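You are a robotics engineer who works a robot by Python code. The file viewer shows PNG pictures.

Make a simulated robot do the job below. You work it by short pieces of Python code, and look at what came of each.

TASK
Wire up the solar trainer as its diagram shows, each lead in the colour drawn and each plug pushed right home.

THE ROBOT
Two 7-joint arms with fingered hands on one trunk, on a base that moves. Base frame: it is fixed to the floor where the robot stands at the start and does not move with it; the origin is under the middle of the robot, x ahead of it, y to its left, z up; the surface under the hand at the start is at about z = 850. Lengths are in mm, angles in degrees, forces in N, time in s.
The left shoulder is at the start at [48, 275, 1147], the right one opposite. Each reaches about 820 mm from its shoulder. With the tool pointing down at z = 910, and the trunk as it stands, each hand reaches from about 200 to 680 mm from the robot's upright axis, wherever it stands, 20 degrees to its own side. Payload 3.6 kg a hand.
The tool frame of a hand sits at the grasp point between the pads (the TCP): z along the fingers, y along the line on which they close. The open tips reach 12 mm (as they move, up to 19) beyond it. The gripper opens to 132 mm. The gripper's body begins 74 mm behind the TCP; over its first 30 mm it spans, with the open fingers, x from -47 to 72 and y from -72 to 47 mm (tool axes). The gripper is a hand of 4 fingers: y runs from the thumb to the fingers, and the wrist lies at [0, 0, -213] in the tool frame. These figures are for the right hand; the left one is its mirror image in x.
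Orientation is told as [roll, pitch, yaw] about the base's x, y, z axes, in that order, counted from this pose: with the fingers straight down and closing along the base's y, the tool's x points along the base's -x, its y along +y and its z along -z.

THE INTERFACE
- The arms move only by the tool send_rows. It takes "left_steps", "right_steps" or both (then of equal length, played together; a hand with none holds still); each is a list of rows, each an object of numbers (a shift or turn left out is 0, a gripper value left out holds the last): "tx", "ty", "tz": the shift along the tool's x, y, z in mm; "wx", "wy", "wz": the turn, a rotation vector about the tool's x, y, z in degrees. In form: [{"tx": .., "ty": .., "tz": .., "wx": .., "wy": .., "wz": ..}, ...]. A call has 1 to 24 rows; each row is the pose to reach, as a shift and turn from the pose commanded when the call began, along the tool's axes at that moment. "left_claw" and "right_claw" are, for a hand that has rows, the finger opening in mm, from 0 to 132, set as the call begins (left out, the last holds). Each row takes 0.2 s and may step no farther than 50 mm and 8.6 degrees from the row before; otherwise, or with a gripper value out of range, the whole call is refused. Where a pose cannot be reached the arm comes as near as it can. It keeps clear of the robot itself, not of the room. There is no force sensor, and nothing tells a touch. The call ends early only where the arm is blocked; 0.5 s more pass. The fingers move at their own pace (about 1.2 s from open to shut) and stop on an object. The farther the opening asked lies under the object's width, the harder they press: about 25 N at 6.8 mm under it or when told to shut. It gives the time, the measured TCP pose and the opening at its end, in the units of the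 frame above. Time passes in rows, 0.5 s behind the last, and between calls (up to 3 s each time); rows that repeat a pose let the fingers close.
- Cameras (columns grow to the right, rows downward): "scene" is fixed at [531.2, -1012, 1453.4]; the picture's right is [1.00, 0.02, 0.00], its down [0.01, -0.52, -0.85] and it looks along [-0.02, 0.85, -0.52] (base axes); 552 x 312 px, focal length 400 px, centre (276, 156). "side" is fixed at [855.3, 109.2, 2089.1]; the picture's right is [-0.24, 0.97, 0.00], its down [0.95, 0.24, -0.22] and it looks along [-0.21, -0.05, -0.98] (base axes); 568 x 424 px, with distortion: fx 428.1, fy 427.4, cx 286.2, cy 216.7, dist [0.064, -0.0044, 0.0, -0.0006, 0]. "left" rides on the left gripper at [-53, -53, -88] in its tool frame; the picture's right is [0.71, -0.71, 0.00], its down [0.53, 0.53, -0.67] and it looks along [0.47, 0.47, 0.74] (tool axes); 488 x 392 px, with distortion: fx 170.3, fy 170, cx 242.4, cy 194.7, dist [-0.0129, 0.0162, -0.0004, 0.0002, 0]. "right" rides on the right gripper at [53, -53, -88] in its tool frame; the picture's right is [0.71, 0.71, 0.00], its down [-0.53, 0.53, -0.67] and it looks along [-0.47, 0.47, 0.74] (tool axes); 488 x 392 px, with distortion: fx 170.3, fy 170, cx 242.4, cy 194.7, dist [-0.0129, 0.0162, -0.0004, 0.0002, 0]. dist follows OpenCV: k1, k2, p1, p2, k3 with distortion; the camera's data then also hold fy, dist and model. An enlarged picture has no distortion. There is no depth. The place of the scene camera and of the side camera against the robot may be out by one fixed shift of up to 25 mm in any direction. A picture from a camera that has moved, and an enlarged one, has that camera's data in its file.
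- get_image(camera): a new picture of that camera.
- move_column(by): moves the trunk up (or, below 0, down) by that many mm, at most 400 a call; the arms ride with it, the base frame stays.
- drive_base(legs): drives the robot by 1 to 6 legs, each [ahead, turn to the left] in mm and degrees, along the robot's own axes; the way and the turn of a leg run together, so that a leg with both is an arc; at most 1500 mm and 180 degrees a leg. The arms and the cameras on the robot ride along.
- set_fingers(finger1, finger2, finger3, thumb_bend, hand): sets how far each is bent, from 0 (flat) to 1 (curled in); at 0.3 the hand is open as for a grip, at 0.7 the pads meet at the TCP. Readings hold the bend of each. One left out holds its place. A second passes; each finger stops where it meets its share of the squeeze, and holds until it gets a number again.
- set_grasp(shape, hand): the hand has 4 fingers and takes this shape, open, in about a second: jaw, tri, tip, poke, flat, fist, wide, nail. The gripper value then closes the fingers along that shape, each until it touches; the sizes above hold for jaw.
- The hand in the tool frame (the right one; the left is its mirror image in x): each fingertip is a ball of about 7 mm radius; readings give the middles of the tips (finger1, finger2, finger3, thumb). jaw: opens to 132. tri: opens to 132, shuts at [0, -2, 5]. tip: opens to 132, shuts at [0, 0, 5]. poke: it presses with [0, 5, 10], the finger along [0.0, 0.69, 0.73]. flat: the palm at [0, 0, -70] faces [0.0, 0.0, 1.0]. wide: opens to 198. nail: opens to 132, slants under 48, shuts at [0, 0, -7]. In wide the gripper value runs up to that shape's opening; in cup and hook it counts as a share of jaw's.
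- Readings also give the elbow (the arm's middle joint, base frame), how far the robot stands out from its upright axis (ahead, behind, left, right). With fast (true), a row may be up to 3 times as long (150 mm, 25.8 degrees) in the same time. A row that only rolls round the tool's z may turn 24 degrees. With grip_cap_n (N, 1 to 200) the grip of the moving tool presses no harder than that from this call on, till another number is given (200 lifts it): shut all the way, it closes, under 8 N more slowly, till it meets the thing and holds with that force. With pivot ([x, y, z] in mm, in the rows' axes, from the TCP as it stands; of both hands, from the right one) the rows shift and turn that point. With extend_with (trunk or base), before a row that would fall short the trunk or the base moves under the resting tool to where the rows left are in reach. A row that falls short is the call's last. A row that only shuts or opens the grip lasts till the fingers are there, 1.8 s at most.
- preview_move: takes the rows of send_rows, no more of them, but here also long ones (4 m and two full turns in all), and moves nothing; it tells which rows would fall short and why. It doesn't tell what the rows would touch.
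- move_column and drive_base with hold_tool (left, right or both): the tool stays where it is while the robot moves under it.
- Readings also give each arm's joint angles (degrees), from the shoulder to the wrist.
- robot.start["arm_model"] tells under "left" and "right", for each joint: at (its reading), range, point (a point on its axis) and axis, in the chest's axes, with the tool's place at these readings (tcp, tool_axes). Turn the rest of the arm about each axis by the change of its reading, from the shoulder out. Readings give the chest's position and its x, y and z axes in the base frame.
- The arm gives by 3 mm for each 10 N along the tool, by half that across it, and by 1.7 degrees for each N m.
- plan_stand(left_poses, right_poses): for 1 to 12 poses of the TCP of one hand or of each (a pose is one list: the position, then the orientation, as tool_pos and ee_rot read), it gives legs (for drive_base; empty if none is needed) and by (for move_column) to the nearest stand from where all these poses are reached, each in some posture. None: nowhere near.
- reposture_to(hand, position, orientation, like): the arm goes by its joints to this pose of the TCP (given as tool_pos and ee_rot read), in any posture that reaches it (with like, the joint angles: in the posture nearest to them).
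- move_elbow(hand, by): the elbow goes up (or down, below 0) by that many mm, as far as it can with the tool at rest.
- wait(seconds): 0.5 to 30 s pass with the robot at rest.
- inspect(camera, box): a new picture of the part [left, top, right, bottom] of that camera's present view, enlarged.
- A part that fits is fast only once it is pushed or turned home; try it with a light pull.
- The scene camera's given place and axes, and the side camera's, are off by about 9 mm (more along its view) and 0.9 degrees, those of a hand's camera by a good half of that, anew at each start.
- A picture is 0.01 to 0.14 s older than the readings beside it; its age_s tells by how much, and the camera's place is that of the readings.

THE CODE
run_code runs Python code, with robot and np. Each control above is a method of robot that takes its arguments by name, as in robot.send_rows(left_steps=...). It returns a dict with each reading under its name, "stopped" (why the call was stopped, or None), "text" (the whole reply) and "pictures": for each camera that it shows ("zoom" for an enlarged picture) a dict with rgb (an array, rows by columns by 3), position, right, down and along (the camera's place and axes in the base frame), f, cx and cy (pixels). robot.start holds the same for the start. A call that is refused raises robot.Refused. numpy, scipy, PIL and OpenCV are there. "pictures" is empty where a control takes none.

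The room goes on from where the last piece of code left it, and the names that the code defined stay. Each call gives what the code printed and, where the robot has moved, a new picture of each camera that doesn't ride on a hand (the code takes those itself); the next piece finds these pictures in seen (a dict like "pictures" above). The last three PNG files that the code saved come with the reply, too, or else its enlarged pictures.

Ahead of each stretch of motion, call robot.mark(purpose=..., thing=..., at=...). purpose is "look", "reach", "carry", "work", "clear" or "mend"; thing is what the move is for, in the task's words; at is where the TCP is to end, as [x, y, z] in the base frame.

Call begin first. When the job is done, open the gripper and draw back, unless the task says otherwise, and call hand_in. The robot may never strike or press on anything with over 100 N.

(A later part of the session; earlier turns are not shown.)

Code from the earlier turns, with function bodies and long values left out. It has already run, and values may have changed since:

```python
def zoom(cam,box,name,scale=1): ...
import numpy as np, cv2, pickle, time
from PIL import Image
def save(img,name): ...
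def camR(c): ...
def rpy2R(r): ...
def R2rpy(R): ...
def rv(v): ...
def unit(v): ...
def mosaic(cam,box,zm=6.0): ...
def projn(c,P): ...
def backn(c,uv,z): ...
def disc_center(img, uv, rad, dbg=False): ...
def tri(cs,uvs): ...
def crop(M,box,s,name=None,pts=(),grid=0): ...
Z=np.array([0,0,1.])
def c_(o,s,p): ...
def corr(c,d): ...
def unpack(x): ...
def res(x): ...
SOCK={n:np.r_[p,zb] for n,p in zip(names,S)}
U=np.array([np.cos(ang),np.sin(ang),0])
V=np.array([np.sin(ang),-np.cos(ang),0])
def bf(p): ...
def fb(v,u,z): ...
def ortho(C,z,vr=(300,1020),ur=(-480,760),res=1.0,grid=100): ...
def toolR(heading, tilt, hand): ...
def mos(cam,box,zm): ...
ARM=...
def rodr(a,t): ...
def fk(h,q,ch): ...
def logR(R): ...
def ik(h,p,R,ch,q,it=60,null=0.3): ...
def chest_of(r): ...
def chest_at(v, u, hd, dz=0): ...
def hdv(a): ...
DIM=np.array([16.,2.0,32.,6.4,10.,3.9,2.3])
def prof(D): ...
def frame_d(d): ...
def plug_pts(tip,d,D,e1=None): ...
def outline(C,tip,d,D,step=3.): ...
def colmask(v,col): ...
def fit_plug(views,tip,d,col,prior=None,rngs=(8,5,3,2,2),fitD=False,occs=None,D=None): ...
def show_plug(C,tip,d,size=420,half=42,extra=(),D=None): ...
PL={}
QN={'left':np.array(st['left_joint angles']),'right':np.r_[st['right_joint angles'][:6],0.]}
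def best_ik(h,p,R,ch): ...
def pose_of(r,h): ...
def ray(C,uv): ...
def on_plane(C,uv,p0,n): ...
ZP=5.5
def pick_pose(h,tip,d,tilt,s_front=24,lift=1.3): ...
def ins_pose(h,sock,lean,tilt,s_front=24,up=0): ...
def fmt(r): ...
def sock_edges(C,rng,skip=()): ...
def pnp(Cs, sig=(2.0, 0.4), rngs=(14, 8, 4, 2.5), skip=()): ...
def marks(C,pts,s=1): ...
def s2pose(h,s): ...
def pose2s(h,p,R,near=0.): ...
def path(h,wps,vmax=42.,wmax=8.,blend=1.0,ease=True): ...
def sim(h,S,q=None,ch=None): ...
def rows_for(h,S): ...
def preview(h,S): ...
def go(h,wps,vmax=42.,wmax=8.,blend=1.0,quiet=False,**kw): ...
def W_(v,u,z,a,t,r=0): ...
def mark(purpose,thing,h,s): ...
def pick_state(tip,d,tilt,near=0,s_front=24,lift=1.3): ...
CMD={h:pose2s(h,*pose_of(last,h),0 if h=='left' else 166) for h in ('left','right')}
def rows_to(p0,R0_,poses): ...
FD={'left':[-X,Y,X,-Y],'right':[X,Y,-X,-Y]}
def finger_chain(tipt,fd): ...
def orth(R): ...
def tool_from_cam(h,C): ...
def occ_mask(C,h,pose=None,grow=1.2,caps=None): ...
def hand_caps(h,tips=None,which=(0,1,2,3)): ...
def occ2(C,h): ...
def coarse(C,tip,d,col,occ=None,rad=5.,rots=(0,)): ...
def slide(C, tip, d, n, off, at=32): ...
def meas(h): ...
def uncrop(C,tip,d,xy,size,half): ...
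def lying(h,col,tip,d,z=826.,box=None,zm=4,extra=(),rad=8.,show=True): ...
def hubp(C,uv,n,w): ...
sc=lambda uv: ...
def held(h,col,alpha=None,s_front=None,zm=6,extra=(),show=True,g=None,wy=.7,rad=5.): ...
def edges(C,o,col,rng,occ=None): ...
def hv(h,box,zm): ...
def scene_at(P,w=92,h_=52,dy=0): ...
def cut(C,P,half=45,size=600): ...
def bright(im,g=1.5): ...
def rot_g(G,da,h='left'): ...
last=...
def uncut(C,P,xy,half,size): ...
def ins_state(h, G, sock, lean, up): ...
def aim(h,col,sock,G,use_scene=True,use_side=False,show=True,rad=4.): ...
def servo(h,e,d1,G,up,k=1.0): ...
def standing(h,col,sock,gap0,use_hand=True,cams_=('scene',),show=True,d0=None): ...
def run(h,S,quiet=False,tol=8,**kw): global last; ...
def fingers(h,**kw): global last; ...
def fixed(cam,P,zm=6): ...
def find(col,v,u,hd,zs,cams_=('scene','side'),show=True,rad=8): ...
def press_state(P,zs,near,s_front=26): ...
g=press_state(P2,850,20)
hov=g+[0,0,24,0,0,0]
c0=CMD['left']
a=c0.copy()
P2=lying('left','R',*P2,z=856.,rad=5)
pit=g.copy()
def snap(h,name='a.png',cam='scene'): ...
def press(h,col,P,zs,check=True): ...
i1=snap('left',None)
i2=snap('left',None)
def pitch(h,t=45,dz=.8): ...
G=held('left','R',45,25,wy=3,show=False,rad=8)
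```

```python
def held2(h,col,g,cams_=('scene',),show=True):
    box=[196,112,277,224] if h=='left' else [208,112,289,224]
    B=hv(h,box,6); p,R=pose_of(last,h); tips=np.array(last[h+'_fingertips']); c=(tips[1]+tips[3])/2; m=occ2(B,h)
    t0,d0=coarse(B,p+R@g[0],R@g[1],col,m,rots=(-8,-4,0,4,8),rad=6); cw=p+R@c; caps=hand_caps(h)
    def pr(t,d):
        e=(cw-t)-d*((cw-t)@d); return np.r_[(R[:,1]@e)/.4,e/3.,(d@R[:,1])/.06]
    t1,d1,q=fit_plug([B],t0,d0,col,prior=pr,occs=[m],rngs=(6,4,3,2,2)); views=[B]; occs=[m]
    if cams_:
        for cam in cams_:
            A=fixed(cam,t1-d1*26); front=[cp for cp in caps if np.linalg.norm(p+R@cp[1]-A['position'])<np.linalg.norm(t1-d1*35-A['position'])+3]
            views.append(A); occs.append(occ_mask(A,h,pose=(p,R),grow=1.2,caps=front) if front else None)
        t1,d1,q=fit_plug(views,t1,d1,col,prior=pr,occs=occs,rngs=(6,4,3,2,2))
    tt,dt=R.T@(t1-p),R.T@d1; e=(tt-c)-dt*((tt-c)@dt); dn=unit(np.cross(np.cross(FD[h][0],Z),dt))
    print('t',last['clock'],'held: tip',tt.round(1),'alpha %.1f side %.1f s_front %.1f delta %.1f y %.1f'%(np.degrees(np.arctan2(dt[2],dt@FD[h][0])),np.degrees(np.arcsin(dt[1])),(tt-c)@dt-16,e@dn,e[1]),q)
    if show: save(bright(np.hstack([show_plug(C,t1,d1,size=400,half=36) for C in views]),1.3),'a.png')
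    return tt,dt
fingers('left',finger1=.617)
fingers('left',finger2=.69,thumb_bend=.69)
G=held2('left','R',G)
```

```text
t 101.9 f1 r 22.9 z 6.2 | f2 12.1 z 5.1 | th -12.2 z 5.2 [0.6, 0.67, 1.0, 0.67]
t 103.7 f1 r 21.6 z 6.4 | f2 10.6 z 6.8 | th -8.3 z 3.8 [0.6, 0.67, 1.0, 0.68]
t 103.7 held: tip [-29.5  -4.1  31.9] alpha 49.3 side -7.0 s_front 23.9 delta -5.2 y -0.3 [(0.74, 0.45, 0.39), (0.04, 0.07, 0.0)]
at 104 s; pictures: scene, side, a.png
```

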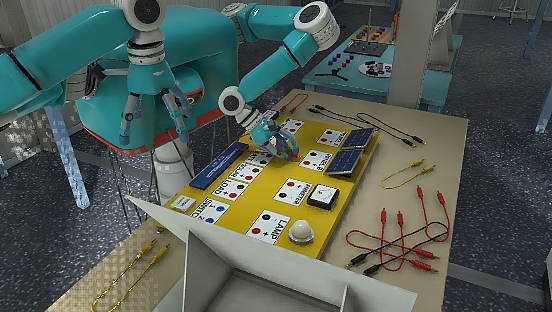

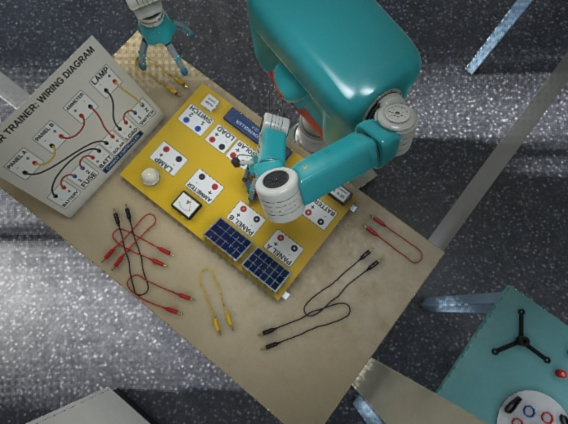

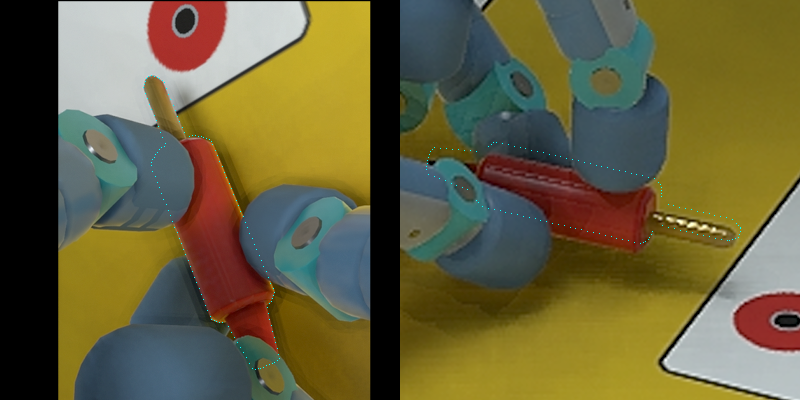

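```python
def aim(h,col,sock,G,cams_=('scene',),show=True,rad=5.):
    p,R=pose_of(last,h)
    box=[196,112,277,224] if h=='left' else [208,112,289,224]
    B=hv(h,box,6); Bw=hv(h,[70,20,420,230],2.8)
    x,info,cov,E=pnp([B,Bw],sig=(1.2,.2)); B=corr(B,x); p,R=tool_from_cam(h,B)
    tips=np.array(last[h+'_fingertips']); cw=p+R@((tips[1]+tips[3])/2)
    m=occ2(B,h); t0,d0=coarse(B,p+R@G[0],R@G[1],col,m,rots=(-9,-6,-3,0,3,6,9),rad=rad)
    def pr0(t,d):
        e=(cw-t)-d*((cw-t)@d); return np.r_[(R[:,1]@e)/.5,e/3.,(d-R@G[1])/.06]
    t0,d0,q=fit_plug([B],t0,d0,col,prior=pr0,occs=[m],rngs=(6,4,3,2))
    views=[B]; occs=[m]; caps=hand_caps(h); uvs=[projn(B,t0-d0*20)]
    for cam in cams_:
        A=fixed(cam,SOCK[sock]+Z*20); xa,ia,_,_=pnp([A],sig=(.5,.01),rngs=(3,2.5)); A=corr(A,xa)
        front=[cp for cp in caps if np.linalg.norm(p+R@cp[1]-A['position'])<np.linalg.norm(t0-d0*35-A['position'])+3]
        mA=occ_mask(A,h,pose=(p,R),grow=1.0,caps=front) if front else None
        # search along the hand camera's line of sight
        best=None; r_=unit(t0-d0*20-B['position'])
        for dl in np.arange(-7,7.1,.7):
            o=outline(A,t0+r_*dl,d0,DIM,step=2); tg,w=edges(A,o,col,1.5,mA); sc=np.sum(w*(np.linalg.norm(tg-o[:,4:6],axis=1)<1.1))
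            if best is None or sc>best[0]: best=(sc,dl)
        t0=t0+r_*best[1]; views.append(A); occs.append(mA)
    def pr(t,d):
        e=(cw-t)-d*((cw-t)@d); return np.r_[(R[:,1]@e)/(1.5 if cams_ else .4),e/5.,(d-R@G[1])/.1]
    t1,d1,q=fit_plug(views,t0,d0,col,prior=pr,occs=occs,rngs=(3,3,2,2))
    e=t1-SOCK[sock]; Gn=(R.T@(t1-p),R.T@d1); off=R.T@((t1-cw)-d1*((t1-cw)@d1))
    print('t',last['clock'],'pnp',x[:3].round(1),len(info),'| tip-socket',bf(e),'lean',np.degrees(bf(d1)[:2]).round(1),q,'| in hand',Gn[0].round(1),'shift',(Gn[0]-G[0]).round(1),'off',off.round(1))
    if show: save(bright(np.hstack([show_plug(C,t1,d1,size=420,half=38,extra=[SOCK[sock]]) for C in views]),1.2),'a.png')
    return e,d1,Gn,views
hs=ins_state('left',G,'BATT+',12,8); print(bf(hs[:3]),hs[3:])
mark('carry','red lead, second plug','left',hs)
c0=CMD['left']; mid=(c0+hs)/2; mid[2]=905
go('left',[c0+[0,0,16,0,-6,0],mid,hs+[0,0,8,0,3,0],hs],blend=.8); print(last['left_fingertips'])
e,d1,G,views=aim('left','R','BATT+',G)
```

```text
[475.19 173.47 897.41] [ 12.   -40.74   6.99]
t 106.4 at [474.9 173.1 896.1] [ 12.  -41.2   6.9] err [-0.3 -0.4 -1.3] q [ 82  45 -84 101 -51  80   2]
[[-21.6, 0.1, 6.4], [0.8, 10.6, 6.8], [-17.1, 1.0, -38.4], [-0.2, -8.3, 3.8]]
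t 106.4 pnp [ 0.8  0.7 -1.3] 6 | tip-socket [ 0.43 -1.24  6.94] lean [ 1.7 -1.1] [(0.48, 0.49, 0.37), (0.91, 0.46, 0.76)] | in hand [-29.4  -4.   32.4] shift [0.1 0.1 0.5] off [-2.9  0.7 -2.5]
at 106 s; pictures: scene, side, a.png
```

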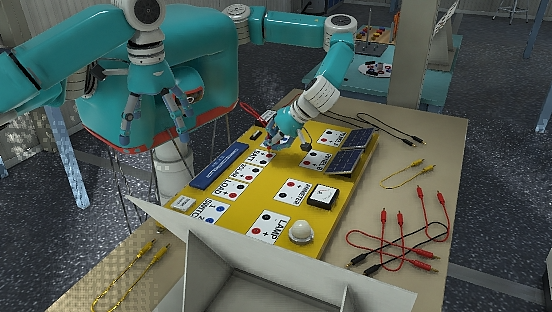

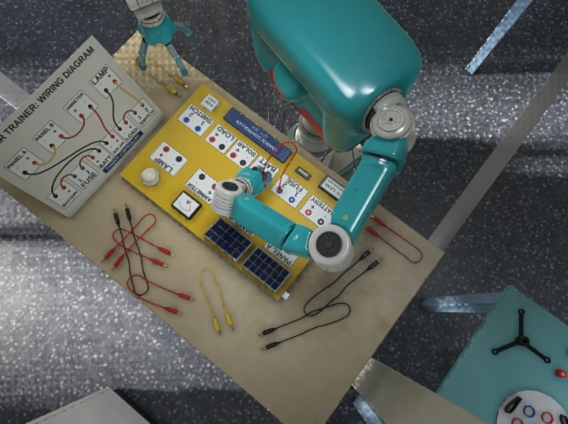

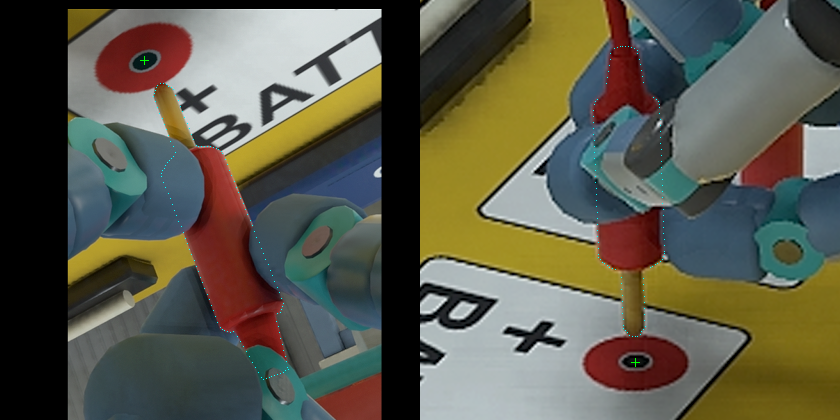

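```python
def feed(h,e,d1,G,depth=9.):
    s1=servo(h,e,d1,G,3.5)
    run(h,[s1,s1-[0,0,2,0,0,0],s1-[0,0,4.5,0,0,0]]+[s1-[0,0,z,0,0,0] for z in (8,3.5+depth)])
mark('work','red plug','left',CMD['left']-[0,0,23,0,0,0])
feed('left',e,d1,G); print(last['left_fingertips'])
t1,d1,gap,(p,R)=standing('left','R','BATT+',9)
```

```text
t 107.8 at [476.9 173.3 880.9] [ 11.7 -42.6   8.4] err [ 0.9 -0.6 -0.7] q [ 80  44 -85  98 -51  80   0]
[[-21.6, 0.1, 6.4], [0.8, 10.6, 6.8], [-17.1, 1.0, -38.4], [0.6, -7.5, 3.1]]
t 107.8 BATT+ gap 8.79 lean [-0.1   1.43] [(0.09, 0.54, 0.05), (0.14, 0.45, 0.76)] pinch rel. socket [-2.73 -2.38 31.81]
at 108 s; pictures: scene, side, a.png
```

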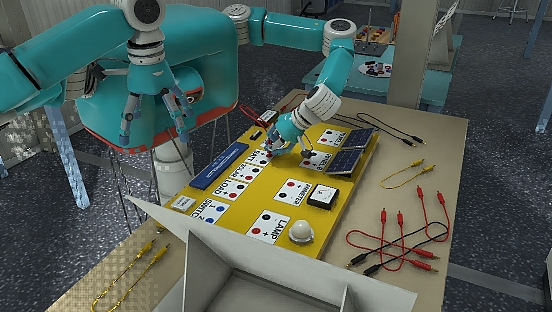

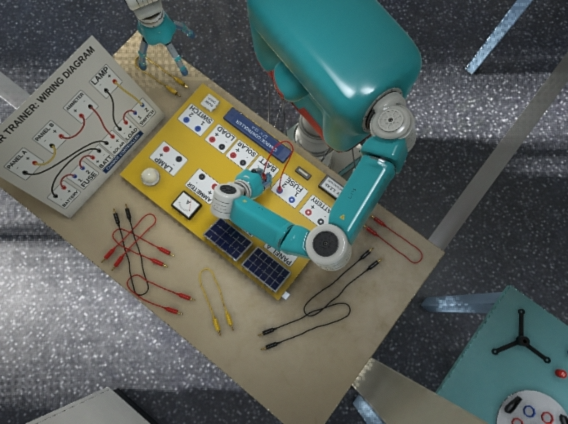

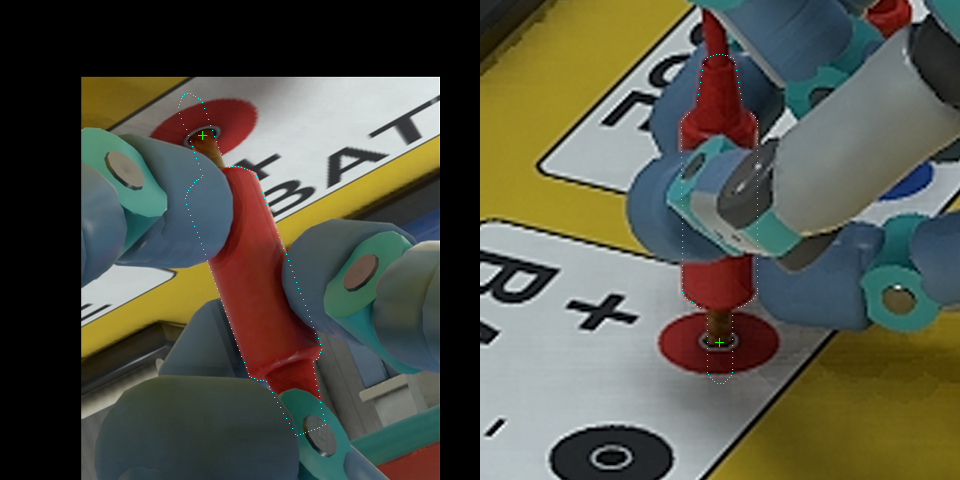

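```python
def home(h,col,sock,gap0,over=5.,cams_=('scene',),op=.648):
    fingers(h,finger1=.57,finger2=op,thumb_bend=op)
    t1,d1,gap,(p,R)=standing(h,col,sock,gap0,cams_=cams_,show=True); i0=np.array(Image.open('a.png'))
    assert 0<gap<13.5 and abs(d1[2])>.985
    pc=p+R[:,2]*ZP; top=t1-d1*(48+6.8)
    s1=CMD[h].copy(); s1[:3]+=top-pc; s1[5]=0
    run(h,[CMD[h]*.5+s1*.5,s1],quiet=True)
    fingers(h,finger2=.695,thumb_bend=.695)
    end=s1.copy(); end[:3]+=SOCK[sock]+Z*(37.6-over)-top
    n=int(np.ceil((s1[2]-end[2])/4)); rest=end+[0,0,over+1,0,0,0]
    run(h,[s1+(end-s1)*(i+1)/n for i in range(n)]+[end,end,rest],tol=12)
    t1,d1,gap,(p,R)=standing(h,col,sock,0.3,cams_=cams_); i1=np.array(Image.open('a.png'))
    save(cv2.resize(np.vstack([i0,i1]),None,fx=.8,fy=.8,interpolation=cv2.INTER_AREA),'a.png')
    return gap
gap=home('left','R','BATT+',8.8)
```

```text
t 108.8 f1 r 30.8 z 5.4 | f2 16.7 z 6.2 | th -17.4 z 4.7 [0.55, 0.64, 1.0, 0.64]
t 108.8 BATT+ gap 8.59 lean [ 0.97 -0.03] [(0.21, 0.87, 0.28), (0.1, 0.36, 0.76)] pinch rel. socket [-2.87 -2.29 30.7 ]
t 110.5 f1 r 30.8 z 5.4 | f2 9.7 z 5.7 | th -8.9 z 6.3 [0.55, 0.69, 1.0, 0.69]
t 112.4 at [480.8 175.9 887.2] [ 11.8 -42.2  -0.1] err [ 1.9 -0.3 -2.2] q [ 78  48 -82 103 -52  76  -4]
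t 112.4 BATT+ gap 0.35 lean [-0.5  0.4] [(0.01, 0.63, 0.47), (0.0, 0.63, 0.0)] pinch rel. socket [-0.01 -0.43 38.19]
at 112 s; pictures: scene, side, a.png
```

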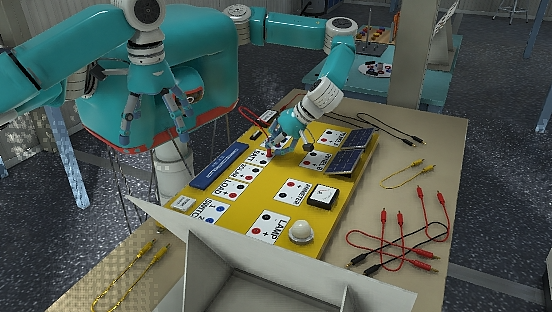

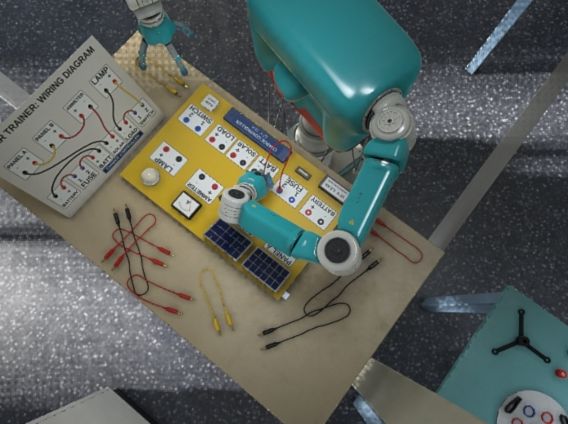

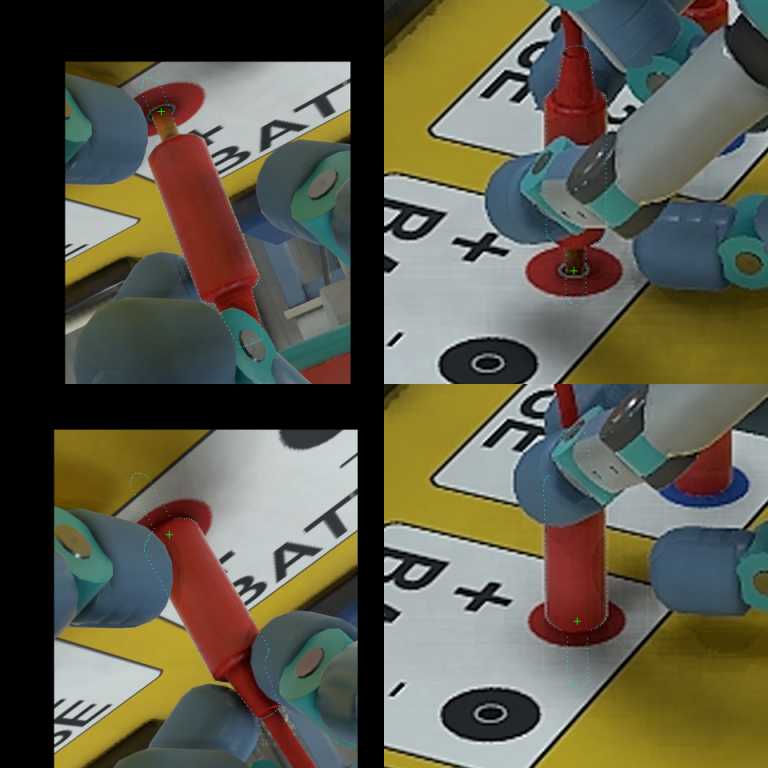

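```python
def release(h,thing):
    mark('clear',thing,h,CMD[h]+np.r_[hdv(CMD[h][3])*28+Z*14,0,0,0])
    fingers(h,finger1=.512,finger2=.645,thumb_bend=.645)
def backoff(h,d=28,up=16):
    a=CMD[h].copy(); a[:3]+=hdv(a[3])*d+Z*up; a[4]+=3; a[5]=0; return a
def report(h,S,step=4,ch=None,q=None):
    o=sim(h,S,q,ch); print('rows',len(S),'max err %.1f'%max(x[1] for x in o),'min margin %.0f'%min(x[2] for x in o))
    if step:
        for i in list(range(0,len(S),step))+[len(S)-1]:
            s=S[i];q,e,m,pts=o[i]; print(bf(s[:3]).round().astype(int),s[3:5].round(),q.round().astype(int),round(e,1),'elbow',bf(pts[3]).round().astype(int),'wrist',bf(pts[5]).round().astype(int))
    return o
release('left','red plug')
for k in ('R1a','R1b'):
    g=press_state(PL[k],820,-90); pit=g.copy(); pit[4]=45
    S=path('left',[CMD['left'],backoff('left'),W_(520,260,960,-10,-20),W_(g[:3]@V,g[:3]@U-20,920,-80,0),g+[0,0,24,0,0,0],g,pit]); print(k,preview('left',S)); report('left',S,6)
A=fixed('side',fb(650,560,822),4); save(bright(cv2.resize(A['rgb'],None,fx=1.5,fy=1.5,interpolation=cv2.INTER_CUBIC),1.4),'a.png')
```

```text
t 113.3 f1 r 37.9 z 5.1 | f2 15.3 z 5.0 | th -17.1 z 5.0 [0.51, 0.64, 1.0, 0.64]
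R1a left hand would fall short: row 9, 10, 11, 12, 13, 14, 15, 16, 17, 18, 19, 20, 21 (row 9: joint 4 at its end (1 is at the shoulder); short by 8.0 mm and 2.0 degrees; another posture of the arm reaches the last pose; with extend_with the robot looks for a place from which the rows are in reach)
rows 21 max err 159.9 min margin 0
[494 184 901] [ 11. -40.] [ 81  50 -82 102 -52  78  -5] 0.0 elbow [ 568  485 1133] wrist [ 631  209 1070]
[489 327 949] [-29. -15.] [ 94  74 -87 133 -69  83 -30] 0.0 elbow [ 511  581 1226] wrist [ 538  301 1161]
[414 491 921] [-74.  -2.] [ -66   96   60  144  -81   79 -108] 37.5 elbow [ 280  721 1204] wrist [ 455  500 1139]
[404 532 829] [-89.  35.] [ -45   46   38  128  -83   89 -169] 0.0 elbow [114 675 993] wrist [ 402  657 1008]
[404 532 829] [-89.  45.] [ -30   29   47  121  -85  112 -172] 0.0 elbow [136 609 898] wrist [402 687 983]
R1b left hand would fall short: row 9, 10, 11, 12, 13, 14, 15, 16, 17, 18, 19, 20, 21 (row 9: joint 4, 6 at its end (1 is at the shoulder); short by 19.0 mm and 5.0 degrees; another posture of the arm reaches the last pose; with extend_with the robot looks for a place from which the rows are in reach)
rows 21 max err 157.7 min margin 0
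[494 184 901] [ 11. -40.] [ 81  50 -82 102 -52  78  -5] 0.0 elbow [ 568  485 1133] wrist [ 631  209 1070]
[479 327 949] [-29. -15.] [ 95  74 -87 135 -69  83 -29] 0.0 elbow [ 511  582 1226] wrist [ 528  300 1161]
[380 490 921] [-74.  -2.] [ -66   92   60  144  -78   82 -112] 67.0 elbow [ 261  725 1195] wrist [ 450  514 1136]
[367 532 829] [-89.  35.] [ -50   39   42  132  -85   93 -172] 0.0 elbow [ 75 650 987] wrist [ 364  656 1008]
[367 532 829] [-89.  45.] [ -25   15   57  126  -89  115 -172] 85.4 elbow [136 548 859] wrist [363 683 980]
at 113 s; pictures: scene, side, a.png
```

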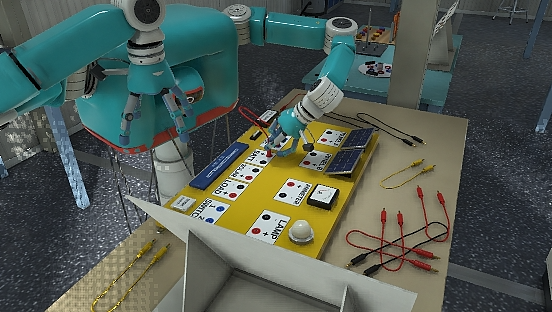

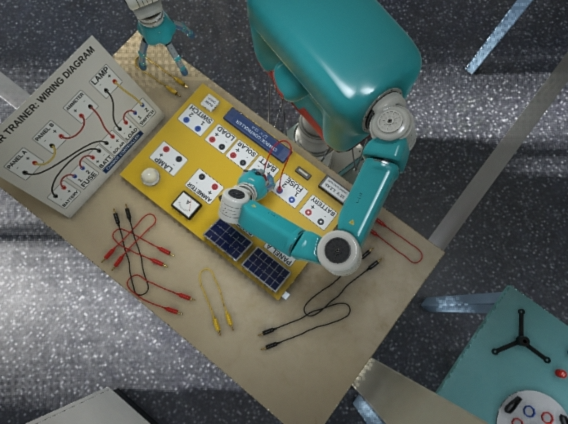

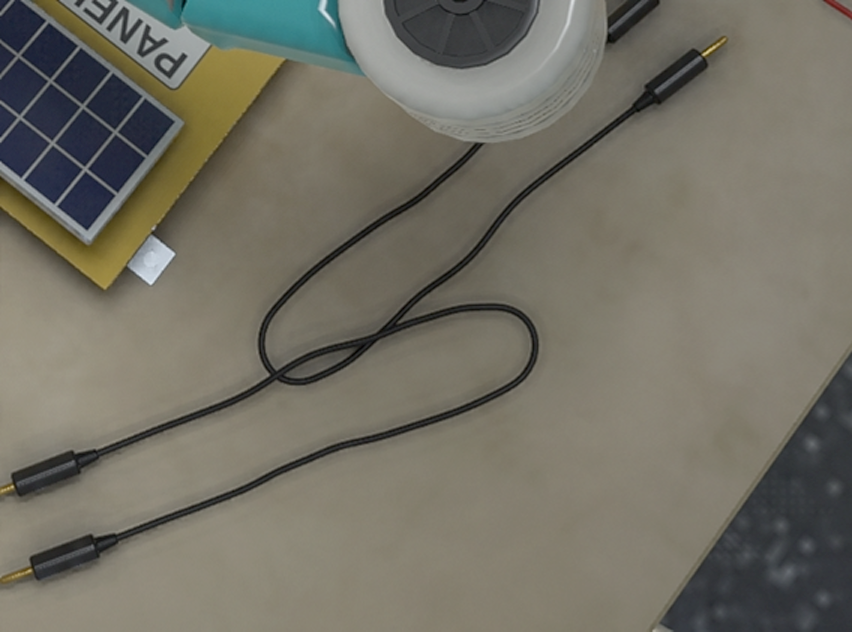

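```python
names=[k for k,v in globals().items() if callable(v) and getattr(v,'__module__',None) in (None,'__main__',__name__) and not k.startswith('_')]
S_=mos('side',[0,0,568,424],2.0)
o=ortho(S_,826,res=1.0)
save(o,'a.png')
A=mos('scene',[120,40,440,260],4)
save(A['rgb'],'b.png')
print(V,U, QN, ARM['left']['lim'])
```

```text
[ 0.91 -0.41  0.  ] [0.41 0.91 0.  ] {'left': array([103.8,  37.6, -65.4,  71.1, -77.8, 106.2, -31.6]), 'right': array([ 84.6,  68.7, -42.5, 122.3, -64.8, 110.3,   0. ])} [[ -66.  170.]
 [ -23.  147.]
 [-147.  147.]
 [   2.  144.]
 [-164.  164.]
 [-115.  115.]
 [-172.  172.]]
at 113 s; pictures: a.png, b.png
```

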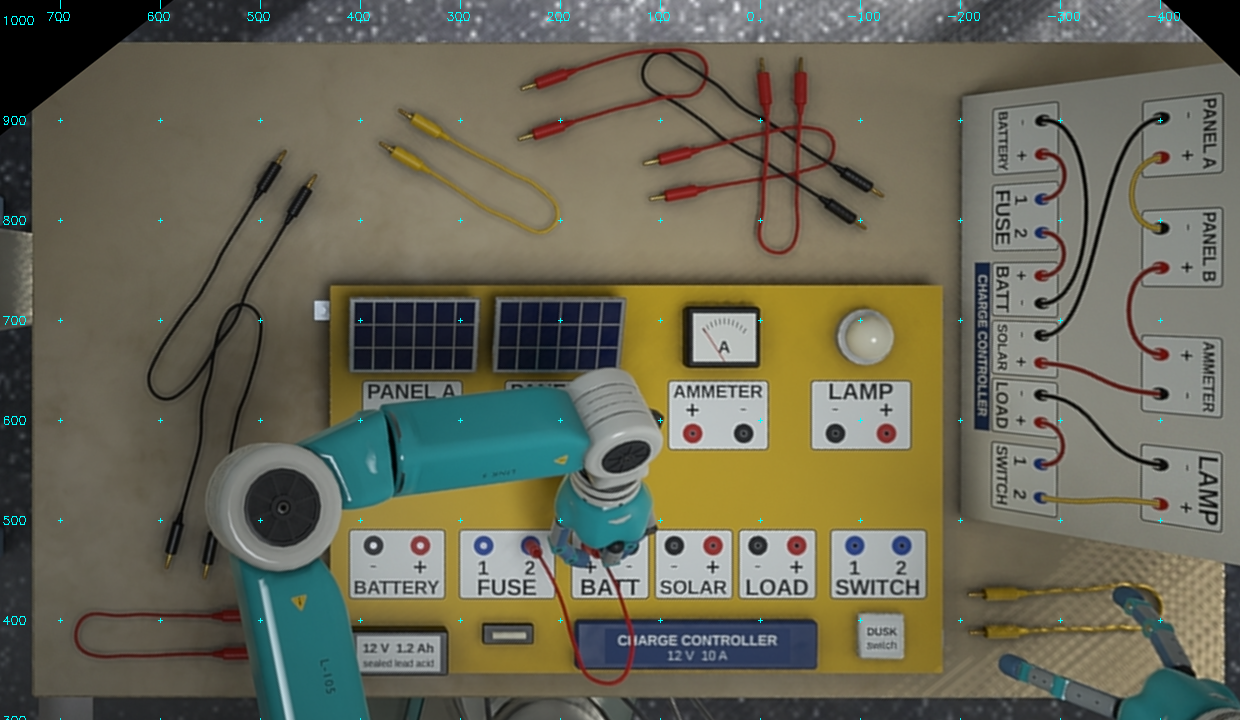

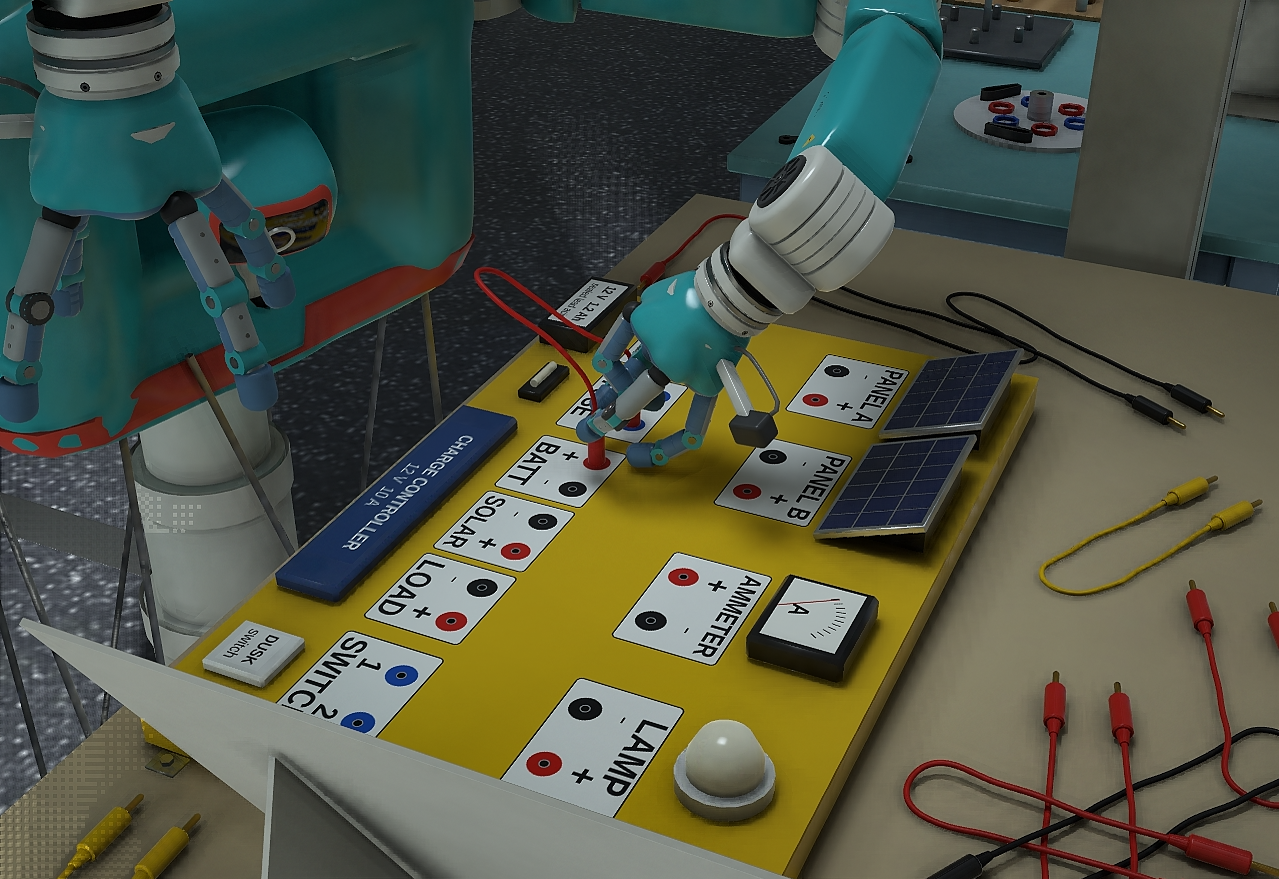

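```python
def PP(k,zs=820): 
    t,d=PL[k]; return (t,d)
def best2(h,s,ch,n=6):
    p,R=s2pose(h,s); b=None
    rng=np.random.default_rng(1); lim=ARM[h]['lim']
    seeds=[np.array(last[h+'_joint angles'])]+[np.r_[QN[h][:6],j] for j in (0,-110,110)]
    for q0 in seeds:
        r=ik(h,p,R,ch,q0.copy(),it=50)
        if b is None or (r[1]-min(r[2],15)*.05)<(b[1]-min(b[2],15)*.05): b=r
    return b
ch0=chest_of(last); print(ch0, bf(ch0[0]))
def chz(dz): return (ch0[0]+Z*dz,ch0[1])
for k in ['R1a','R1b','K1a','K1b','K2a','K2b','Y2a','Y2b']:
    g=press_state(PL[k],820,0); g2=g.copy(); g2[4]=45
    print(k,bf(g[:3]).round(),g[3].round())
    for dz in (-40,0,60,120,180):
        a=best2('left',g,chz(dz)); b=best2('left',g2,chz(dz))
        print('   ',dz,'e %.0f m %.0f'%(a[1],a[2]),a[0].round().astype(int),'| e %.0f m %.0f'%(b[1],b[2]),b[0].round().astype(int))
```

```text
(array([ 205. ,   71.1, 1123.9]), array([[ 0.78,  0.62,  0.03],
       [-0.62,  0.78, -0.02],
       [-0.04,  0.  ,  1.  ]])) [ 158.01  148.71 1123.9 ]
R1a [404. 532. 829.] -89.0
    -40 e 14 m 0 [ -66   79   47  144  -94   73 -138] | e 0 m 18 [ 20 128 -87 126   2  44 118]
    0 e 3 m 0 [ -66   83   36  144 -105   65 -133] | e 0 m 22 [ 21 121 -90 122   3  40 115]
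    60 e 0 m 4 [-51 128 -12 140  37 -20  99] | e 0 m 28 [ 18 110 -91 116   6  36 110]
    120 e 0 m 11 [ -24   95  -31  133 -129   43 -115] | e 0 m 37 [ 13  99 -88 107   8  35 106]
    180 e 0 m 19 [   2   89  -65  125 -139   37 -107] | e 0 m 17 [  39   85 -125   95 -147  -40  -95]
R1b [367. 532. 829.] -89.0
    -40 e 40 m 0 [ -66   70   47  144  -92   78 -145] | e 0 m 14 [ 19 131 -93 130   5  43 109]
    0 e 28 m 0 [ -66   73   35  144 -103   69 -141] | e 0 m 18 [ 18 123 -95 126   7  39 105]
    60 e 0 m 0 [ -61   78   15  144 -123   60 -129] | e 0 m 25 [ 14 111 -94 119  12  35  99]
    120 e 0 m 7 [ -42   88  -16  137 -135   47 -116] | e 0 m 34 [ 10 100 -90 110  15  33  96]
    180 e 0 m 17 [ -27   81  -35  127 -141   45 -116] | e 0 m 19 [  32   86 -121   99 -145  -38 -102]
K1a [482. 548. 829.] 168.0
    -40 e 0 m 8 [ 46 118 -72 136 -86  59 123] | e 0 m 19 [  73   91 -100  108  -66   96  117]
    0 e 0 m 10 [ 42 113 -74 134 -93  55 127] | e 0 m 24 [  69   87 -101  104  -68   91  116]
    60 e 0 m 15 [  35  104  -75  129 -103   51  132] | e 0 m 28 [ 59  80 -96  98 -71  87 115]
    120 e 0 m 22 [  36   95  -83  122 -111   47  136] | e 0 m 33 [ 55  72 -99  88 -73  82 112]
    180 e 0 m 31 [  25   86  -77  113 -117   46  136] | e 0 m 35 [ 47  64 -95  77 -75  80 108]
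K1b [493. 584. 829.] 168.0
    -40 e 0 m 14 [ 47 120 -76 130 -82  58 113] | e 0 m 19 [  75   92 -103  102  -67   96  109]
    0 e 0 m 15 [ 53 115 -87 129 -90  54 117] | e 0 m 23 [  68   88 -101   99  -69   92  109]
    60 e 0 m 20 [ 45 107 -88 124 -98  47 122] | e 0 m 28 [ 59  82 -98  92 -71  87 107]
    120 e 0 m 27 [  32   98  -81  117 -105   44  126] | e 0 m 31 [ 52  74 -96  83 -74  84 105]
    180 e 0 m 36 [  24   88  -75  108 -110   43  126] | e 0 m 34 [ 46  65 -95  71 -75  81 101]
K2a [807. 468. 829.] -32.0
    -40 e 0 m 43 [ 75  68 -81  66 -81  72 -95] | e 0 m 50 [ 47  86 -64  94 -91  23 -88]
    0 e 0 m 44 [ 68  65 -74  64 -86  71 -96] | e 0 m 53 [ 45  83 -66  91 -93  19 -88]
    60 e 0 m 51 [ 65  60 -80  58 -84  64 -98] | e 0 m 60 [ 42  76 -70  84 -93  13 -92]
    120 e 0 m 46 [  59   53  -75   48  -87   61 -103] | e 0 m 64 [  38   68  -68   74  -83   11 -108]
    180 e 0 m 26 [  56   41  -73   28  -85   57 -114] | e 0 m 41 [  54   59 -106   61 -115  -13  -56]
K2b [832. 499. 829.] -33.0
    -40 e 0 m 40 [  73   64  -77   53  -81   75 -106] | e 0 m 60 [  44   83  -58   84  -76   27 -107]
    0 e 0 m 44 [  70   61  -79   50  -80   71 -107] | e 0 m 61 [  41   79  -58   80  -76   25 -111]
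    60 e 0 m 40 [  64   55  -74   42  -83   67 -111] | e 0 m 54 [  35   71  -54   73  -76   23 -118]
    120 e 0 m 21 [  61   44  -71   23  -84   64 -121] | e 0 m 42 [  29   60  -44   62  -77   25 -130]
    180 e 24 m 7 [  58   35  -75    9  -75   59 -130] | e 0 m 29 [  57   54 -118   46 -127  -23  -34]
Y2a [857. 345. 829.] 60.0
    -40 e 0 m 32 [ 83  38 -84  34 -85  81  -4] | e 0 m 32 [  89   32 -105   52 -111   83   29]
    0 e 0 m 26 [ 80  34 -82  28 -87  78  -7] | e 0 m 34 [  84   29 -104   47 -113   81   29]
    60 e 7 m 15 [ 75  27 -81  17 -88  73 -12] | e 0 m 30 [  77   20 -104   32 -116   75   25]
    120 e 28 m 20 [ 69  28 -81  22 -90  67  -8] | e 15 m 5 [  69    8 -104    7 -115   66   17]
    180 e 53 m 20 [ 64  26 -82  22 -91  61  -7] | e 44 m 6 [  64    8 -105    8 -117   62   22]
Y2b [890. 326. 829.] 60.0
    -40 e 26 m 20 [ 84  32 -83  22 -86  81  -9] | e 0 m 17 [  85   17 -101   19 -112   80   12]
    0 e 31 m 20 [ 81  30 -82  22 -87  78  -8] | e 9 m 2 [  80    8 -101    4 -112   74    7]
    60 e 44 m 20 [ 75  29 -82  22 -88  72  -8] | e 28 m 0 [  74    6 -103    2 -111   69   10]
    120 e 58 m 8 [ 71  21 -85  10 -83  64 -14] | e 52 m 0 [  69    5 -103    2 -114   65   14]
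    180 e 86 m 6 [ 65  19 -82   8 -86  60 -15] | e 81 m 0 [  64    5 -102    2 -119   61   19]
at 113 s; pictures: none, as the robot has not moved
```

```python
h='left'
b=backoff(h)
mark('clear','red lead FUSE 2 to BATT +',h,b)
go(h,[b])
g=press_state(PL['R1b'],820,0); hov=g+[0,0,24,0,0,0]
mark('reach','red lead for BATTERY + to FUSE 1',h,hov)
m0={k:pose2s(k,*pose_of(last,k),CMD[k][3]) for k in CMD}
last=robot.move_column(by=170); print(last['text'])
for k in CMD:
    m1=pose2s(k,*pose_of(last,k),CMD[k][3]); print(k,m1-m0[k]); CMD[k]=CMD[k]+(m1-m0[k])
print(CMD)
wps=[W_(420,440,990,-50,-12),hov+[0,0,50,0,0,0],hov]
S=path(h,[CMD[h]]+wps) if False else None
import dis
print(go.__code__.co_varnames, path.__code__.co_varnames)
```

```text
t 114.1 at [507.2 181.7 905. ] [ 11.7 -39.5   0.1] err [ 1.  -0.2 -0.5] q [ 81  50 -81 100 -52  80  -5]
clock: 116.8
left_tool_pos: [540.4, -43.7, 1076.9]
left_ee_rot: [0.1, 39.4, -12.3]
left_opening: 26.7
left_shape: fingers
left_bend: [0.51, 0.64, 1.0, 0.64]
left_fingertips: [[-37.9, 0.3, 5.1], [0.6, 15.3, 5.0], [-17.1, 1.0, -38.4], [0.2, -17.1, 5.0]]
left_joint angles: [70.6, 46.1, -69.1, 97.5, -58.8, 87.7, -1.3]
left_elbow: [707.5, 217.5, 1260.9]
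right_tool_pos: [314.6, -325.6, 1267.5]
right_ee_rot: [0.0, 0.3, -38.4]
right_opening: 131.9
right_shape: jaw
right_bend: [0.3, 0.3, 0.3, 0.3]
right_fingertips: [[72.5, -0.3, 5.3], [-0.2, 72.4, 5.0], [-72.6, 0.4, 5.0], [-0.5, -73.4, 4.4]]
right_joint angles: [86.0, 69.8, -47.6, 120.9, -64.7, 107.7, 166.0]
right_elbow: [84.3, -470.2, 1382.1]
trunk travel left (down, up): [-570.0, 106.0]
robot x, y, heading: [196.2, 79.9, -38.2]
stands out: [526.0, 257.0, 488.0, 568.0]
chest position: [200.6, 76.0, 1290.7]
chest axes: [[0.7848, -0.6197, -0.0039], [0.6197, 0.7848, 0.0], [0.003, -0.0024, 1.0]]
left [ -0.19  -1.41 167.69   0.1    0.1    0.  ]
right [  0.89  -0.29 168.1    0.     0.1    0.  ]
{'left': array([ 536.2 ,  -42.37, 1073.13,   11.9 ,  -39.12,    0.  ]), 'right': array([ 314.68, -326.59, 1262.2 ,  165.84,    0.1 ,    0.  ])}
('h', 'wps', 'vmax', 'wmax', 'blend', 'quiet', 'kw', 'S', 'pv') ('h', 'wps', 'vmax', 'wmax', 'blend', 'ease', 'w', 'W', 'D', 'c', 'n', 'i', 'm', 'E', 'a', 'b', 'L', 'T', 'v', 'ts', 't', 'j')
at 117 s; pictures: scene, side
```

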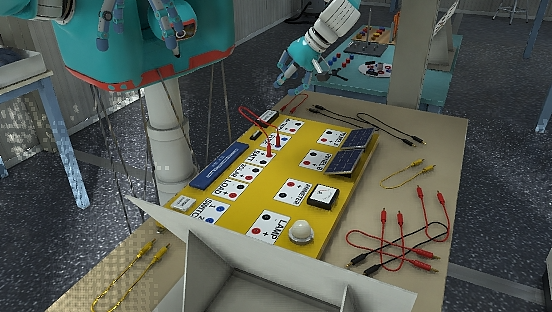

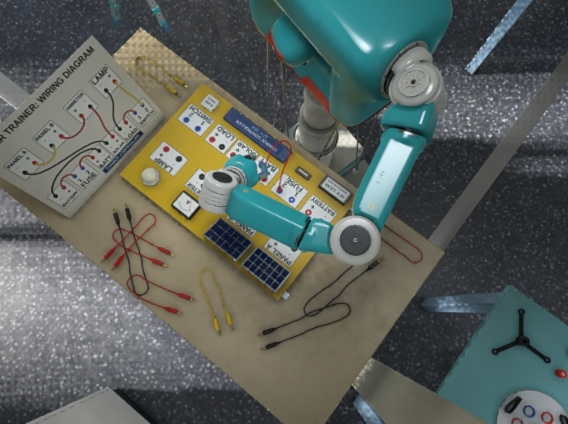

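```python
for s_ in ('F2','BATT+'):
    standing(h,'R',s_,0.3,use_hand=False,cams_=('scene',)); Image.open('a.png').save(f'{s_}.png')
save(np.hstack([np.array(Image.open(f'{s_}.png')) for s_ in ('F2','BATT+')]),'a.png')
P=find('R',368,490,-89,820,cams_=('scene',))
g=press_state(PL['R1b'],820,0); hov=g+[0,0,24,0,0,0]
wps=[W_(450,420,1000,-45,-15),hov+[0,0,55,0,0,0],hov]
S=path(h,wps); o=report(h,S,3); print(preview(h,S))
```

```text
t 116.8 F2 gap 0.04 lean [ 0.17 -0.27] [(0.11, 1.0, 0.75)] pinch rel. socket [ 27.58 -53.88 222.69]
t 116.8 BATT+ gap 0.60 lean [-0.31 -0.17] [(0.0, 0.88, 0.88)] pinch rel. socket [ 27.59   5.11 222.69]
found tip [367.18 489.54 825.77] heading -89.0 pitch -0.2 mid z 825.9 [(0.89, 1.0, 0.75)]
rows 9 max err 44.7 min margin 0
[444 428 993] [-48. -14.] [  53   83  -76  144 -101   83  -51] 0.0 elbow [ 446  662 1299] wrist [ 478  390 1206]
[407 478 952] [-68.  -5.] [ -19   48    0  144 -130  114 -109] 19.2 elbow [ 230  661 1090] wrist [ 432  467 1163]
[370 526 900] [-87.   4.] [ -48   75   -1  140 -129   63 -126] 0.0 elbow [ 194  731 1250] wrist [ 370  542 1118]
[367 532 853] [-89.   5.] [ -41   77  -16  133 -134   54 -126] 0.0 elbow [ 215  730 1239] wrist [ 366  551 1070]
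left hand would fall short: row 2, 3, 4, 5, 6, 7, 8 (row 2: joint 4 at its end (1 is at the shoulder); short by 22.0 mm and 6.0 degrees; another posture of the arm reaches the last pose; with extend_with the robot looks for a place from which the rows are in reach)
at 117 s; pictures: scene, side, BATT+.png, a.png, b.png
```

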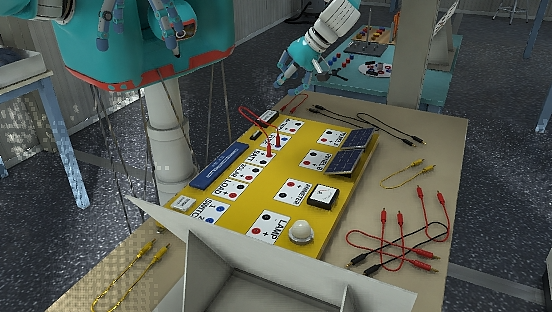

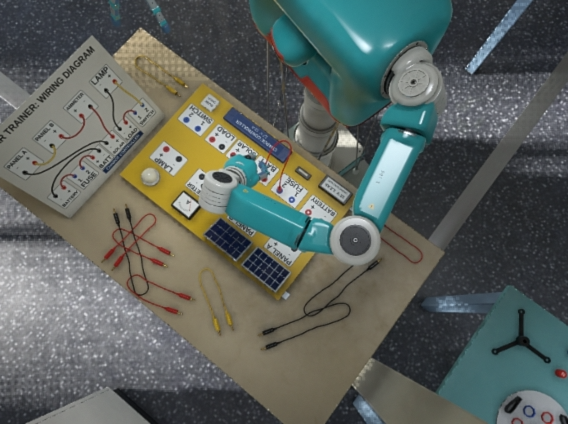

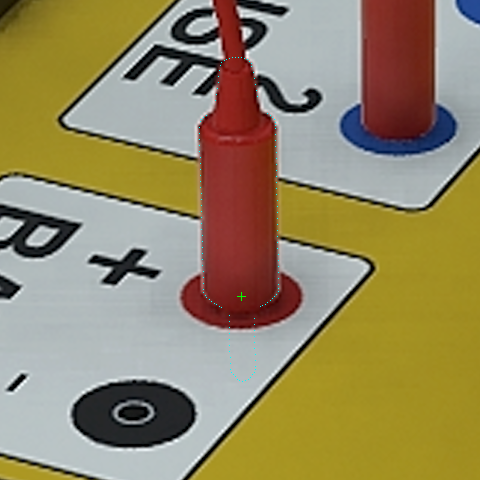

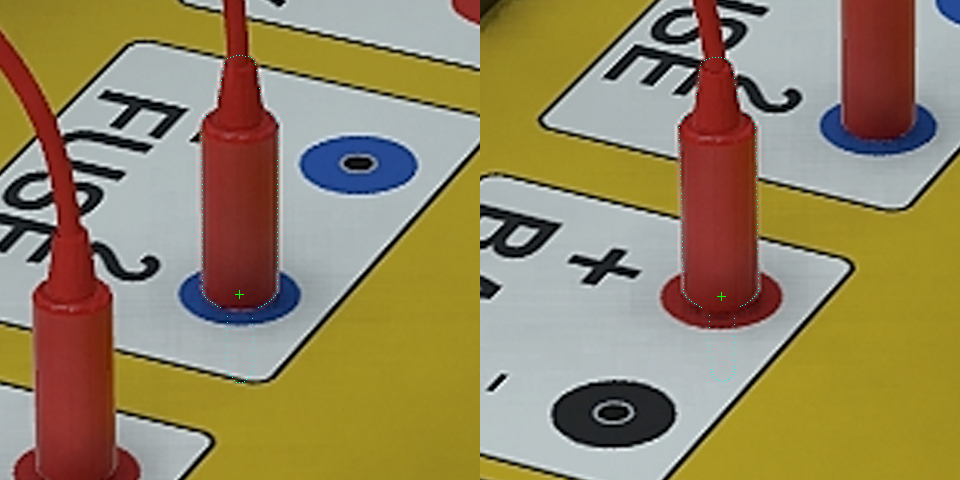

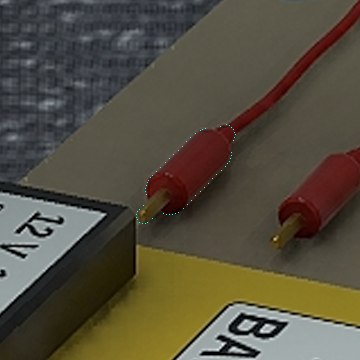

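```python
ims=[]
for s_ in ('F2','BATT+'):
    A=fixed('scene',SOCK[s_]+Z*20); xa,ia,_,_=pnp([A],sig=(.5,.01),rngs=(3,2.5)); A2=corr(A,xa); print(xa.round(2),len(ia))
    ims.append(np.vstack([cut(A2,SOCK[s_]+Z*36,14,500),cut(A2,SOCK[s_],14,500)]))
save(bright(np.hstack(ims),1.3),'a.png')
```

```text
[ 0.01 -0.02  0.06  0.    0.   -0.  ] 9
[ 0.02  0.   -0.01  0.    0.   -0.  ] 9
at 117 s; pictures: a.png
```

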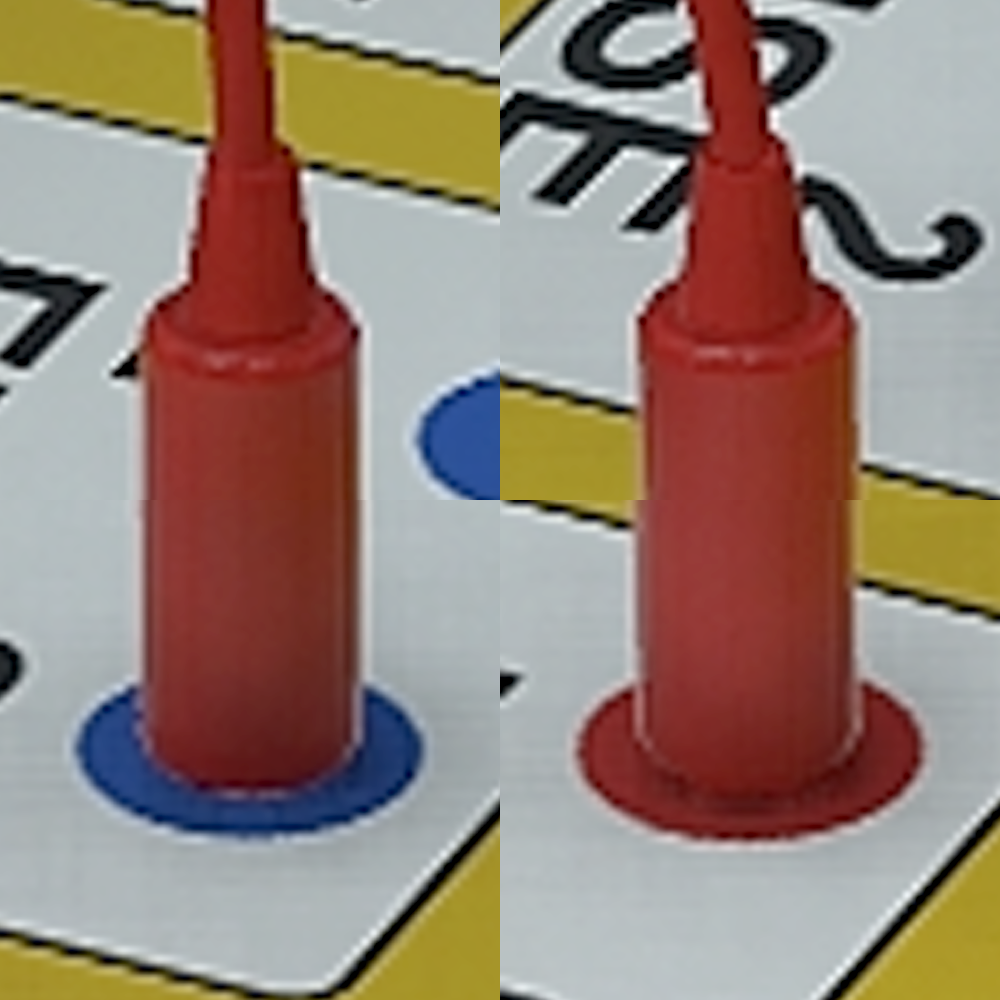

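```python
wps=[W_(520,370,945,-35,-18),W_(420,505,890,-78,0),hov+[0,0,12,0,0,0],hov]
S=path(h,wps); o=report(h,S,2); print(preview(h,S))
g2=g.copy(); g2[4]=45
S2=S+[g]+[g+(g2-g)*k/5 for k in range(1,6)]; print(len(S2)); print(preview(h,S2))
```

```text
rows 9 max err 0.0 min margin 5
[512 381 940] [-39. -17.] [ 57  67 -80 121 -98  83 -49] 0.0 elbow [ 499  605 1254] wrist [ 560  342 1150]
[479 425 922] [-53. -11.] [  52   77  -85  132 -112   74  -58] 0.0 elbow [ 462  648 1269] wrist [ 503  393 1137]
[446 469 904] [-67.  -5.] [  42   88  -88  138 -126   63  -72] 0.0 elbow [ 412  686 1289] wrist [ 453  453 1122]
[404 511 882] [-81.   1.] [  28   97  -89  139 -140   46  -87] 0.0 elbow [ 363  709 1313] wrist [ 403  516 1100]
[367 532 853] [-89.   5.] [  11   97  -82  135 -150   36  -93] 0.0 elbow [ 339  718 1305] wrist [ 366  551 1070]
[367 532 853] [-89.   5.] [  11   97  -82  135 -150   36  -93] 0.0 elbow [ 339  718 1305] wrist [ 366  551 1070]
every row is in reach
15
every row is in reach
at 117 s; pictures: scene, side
```

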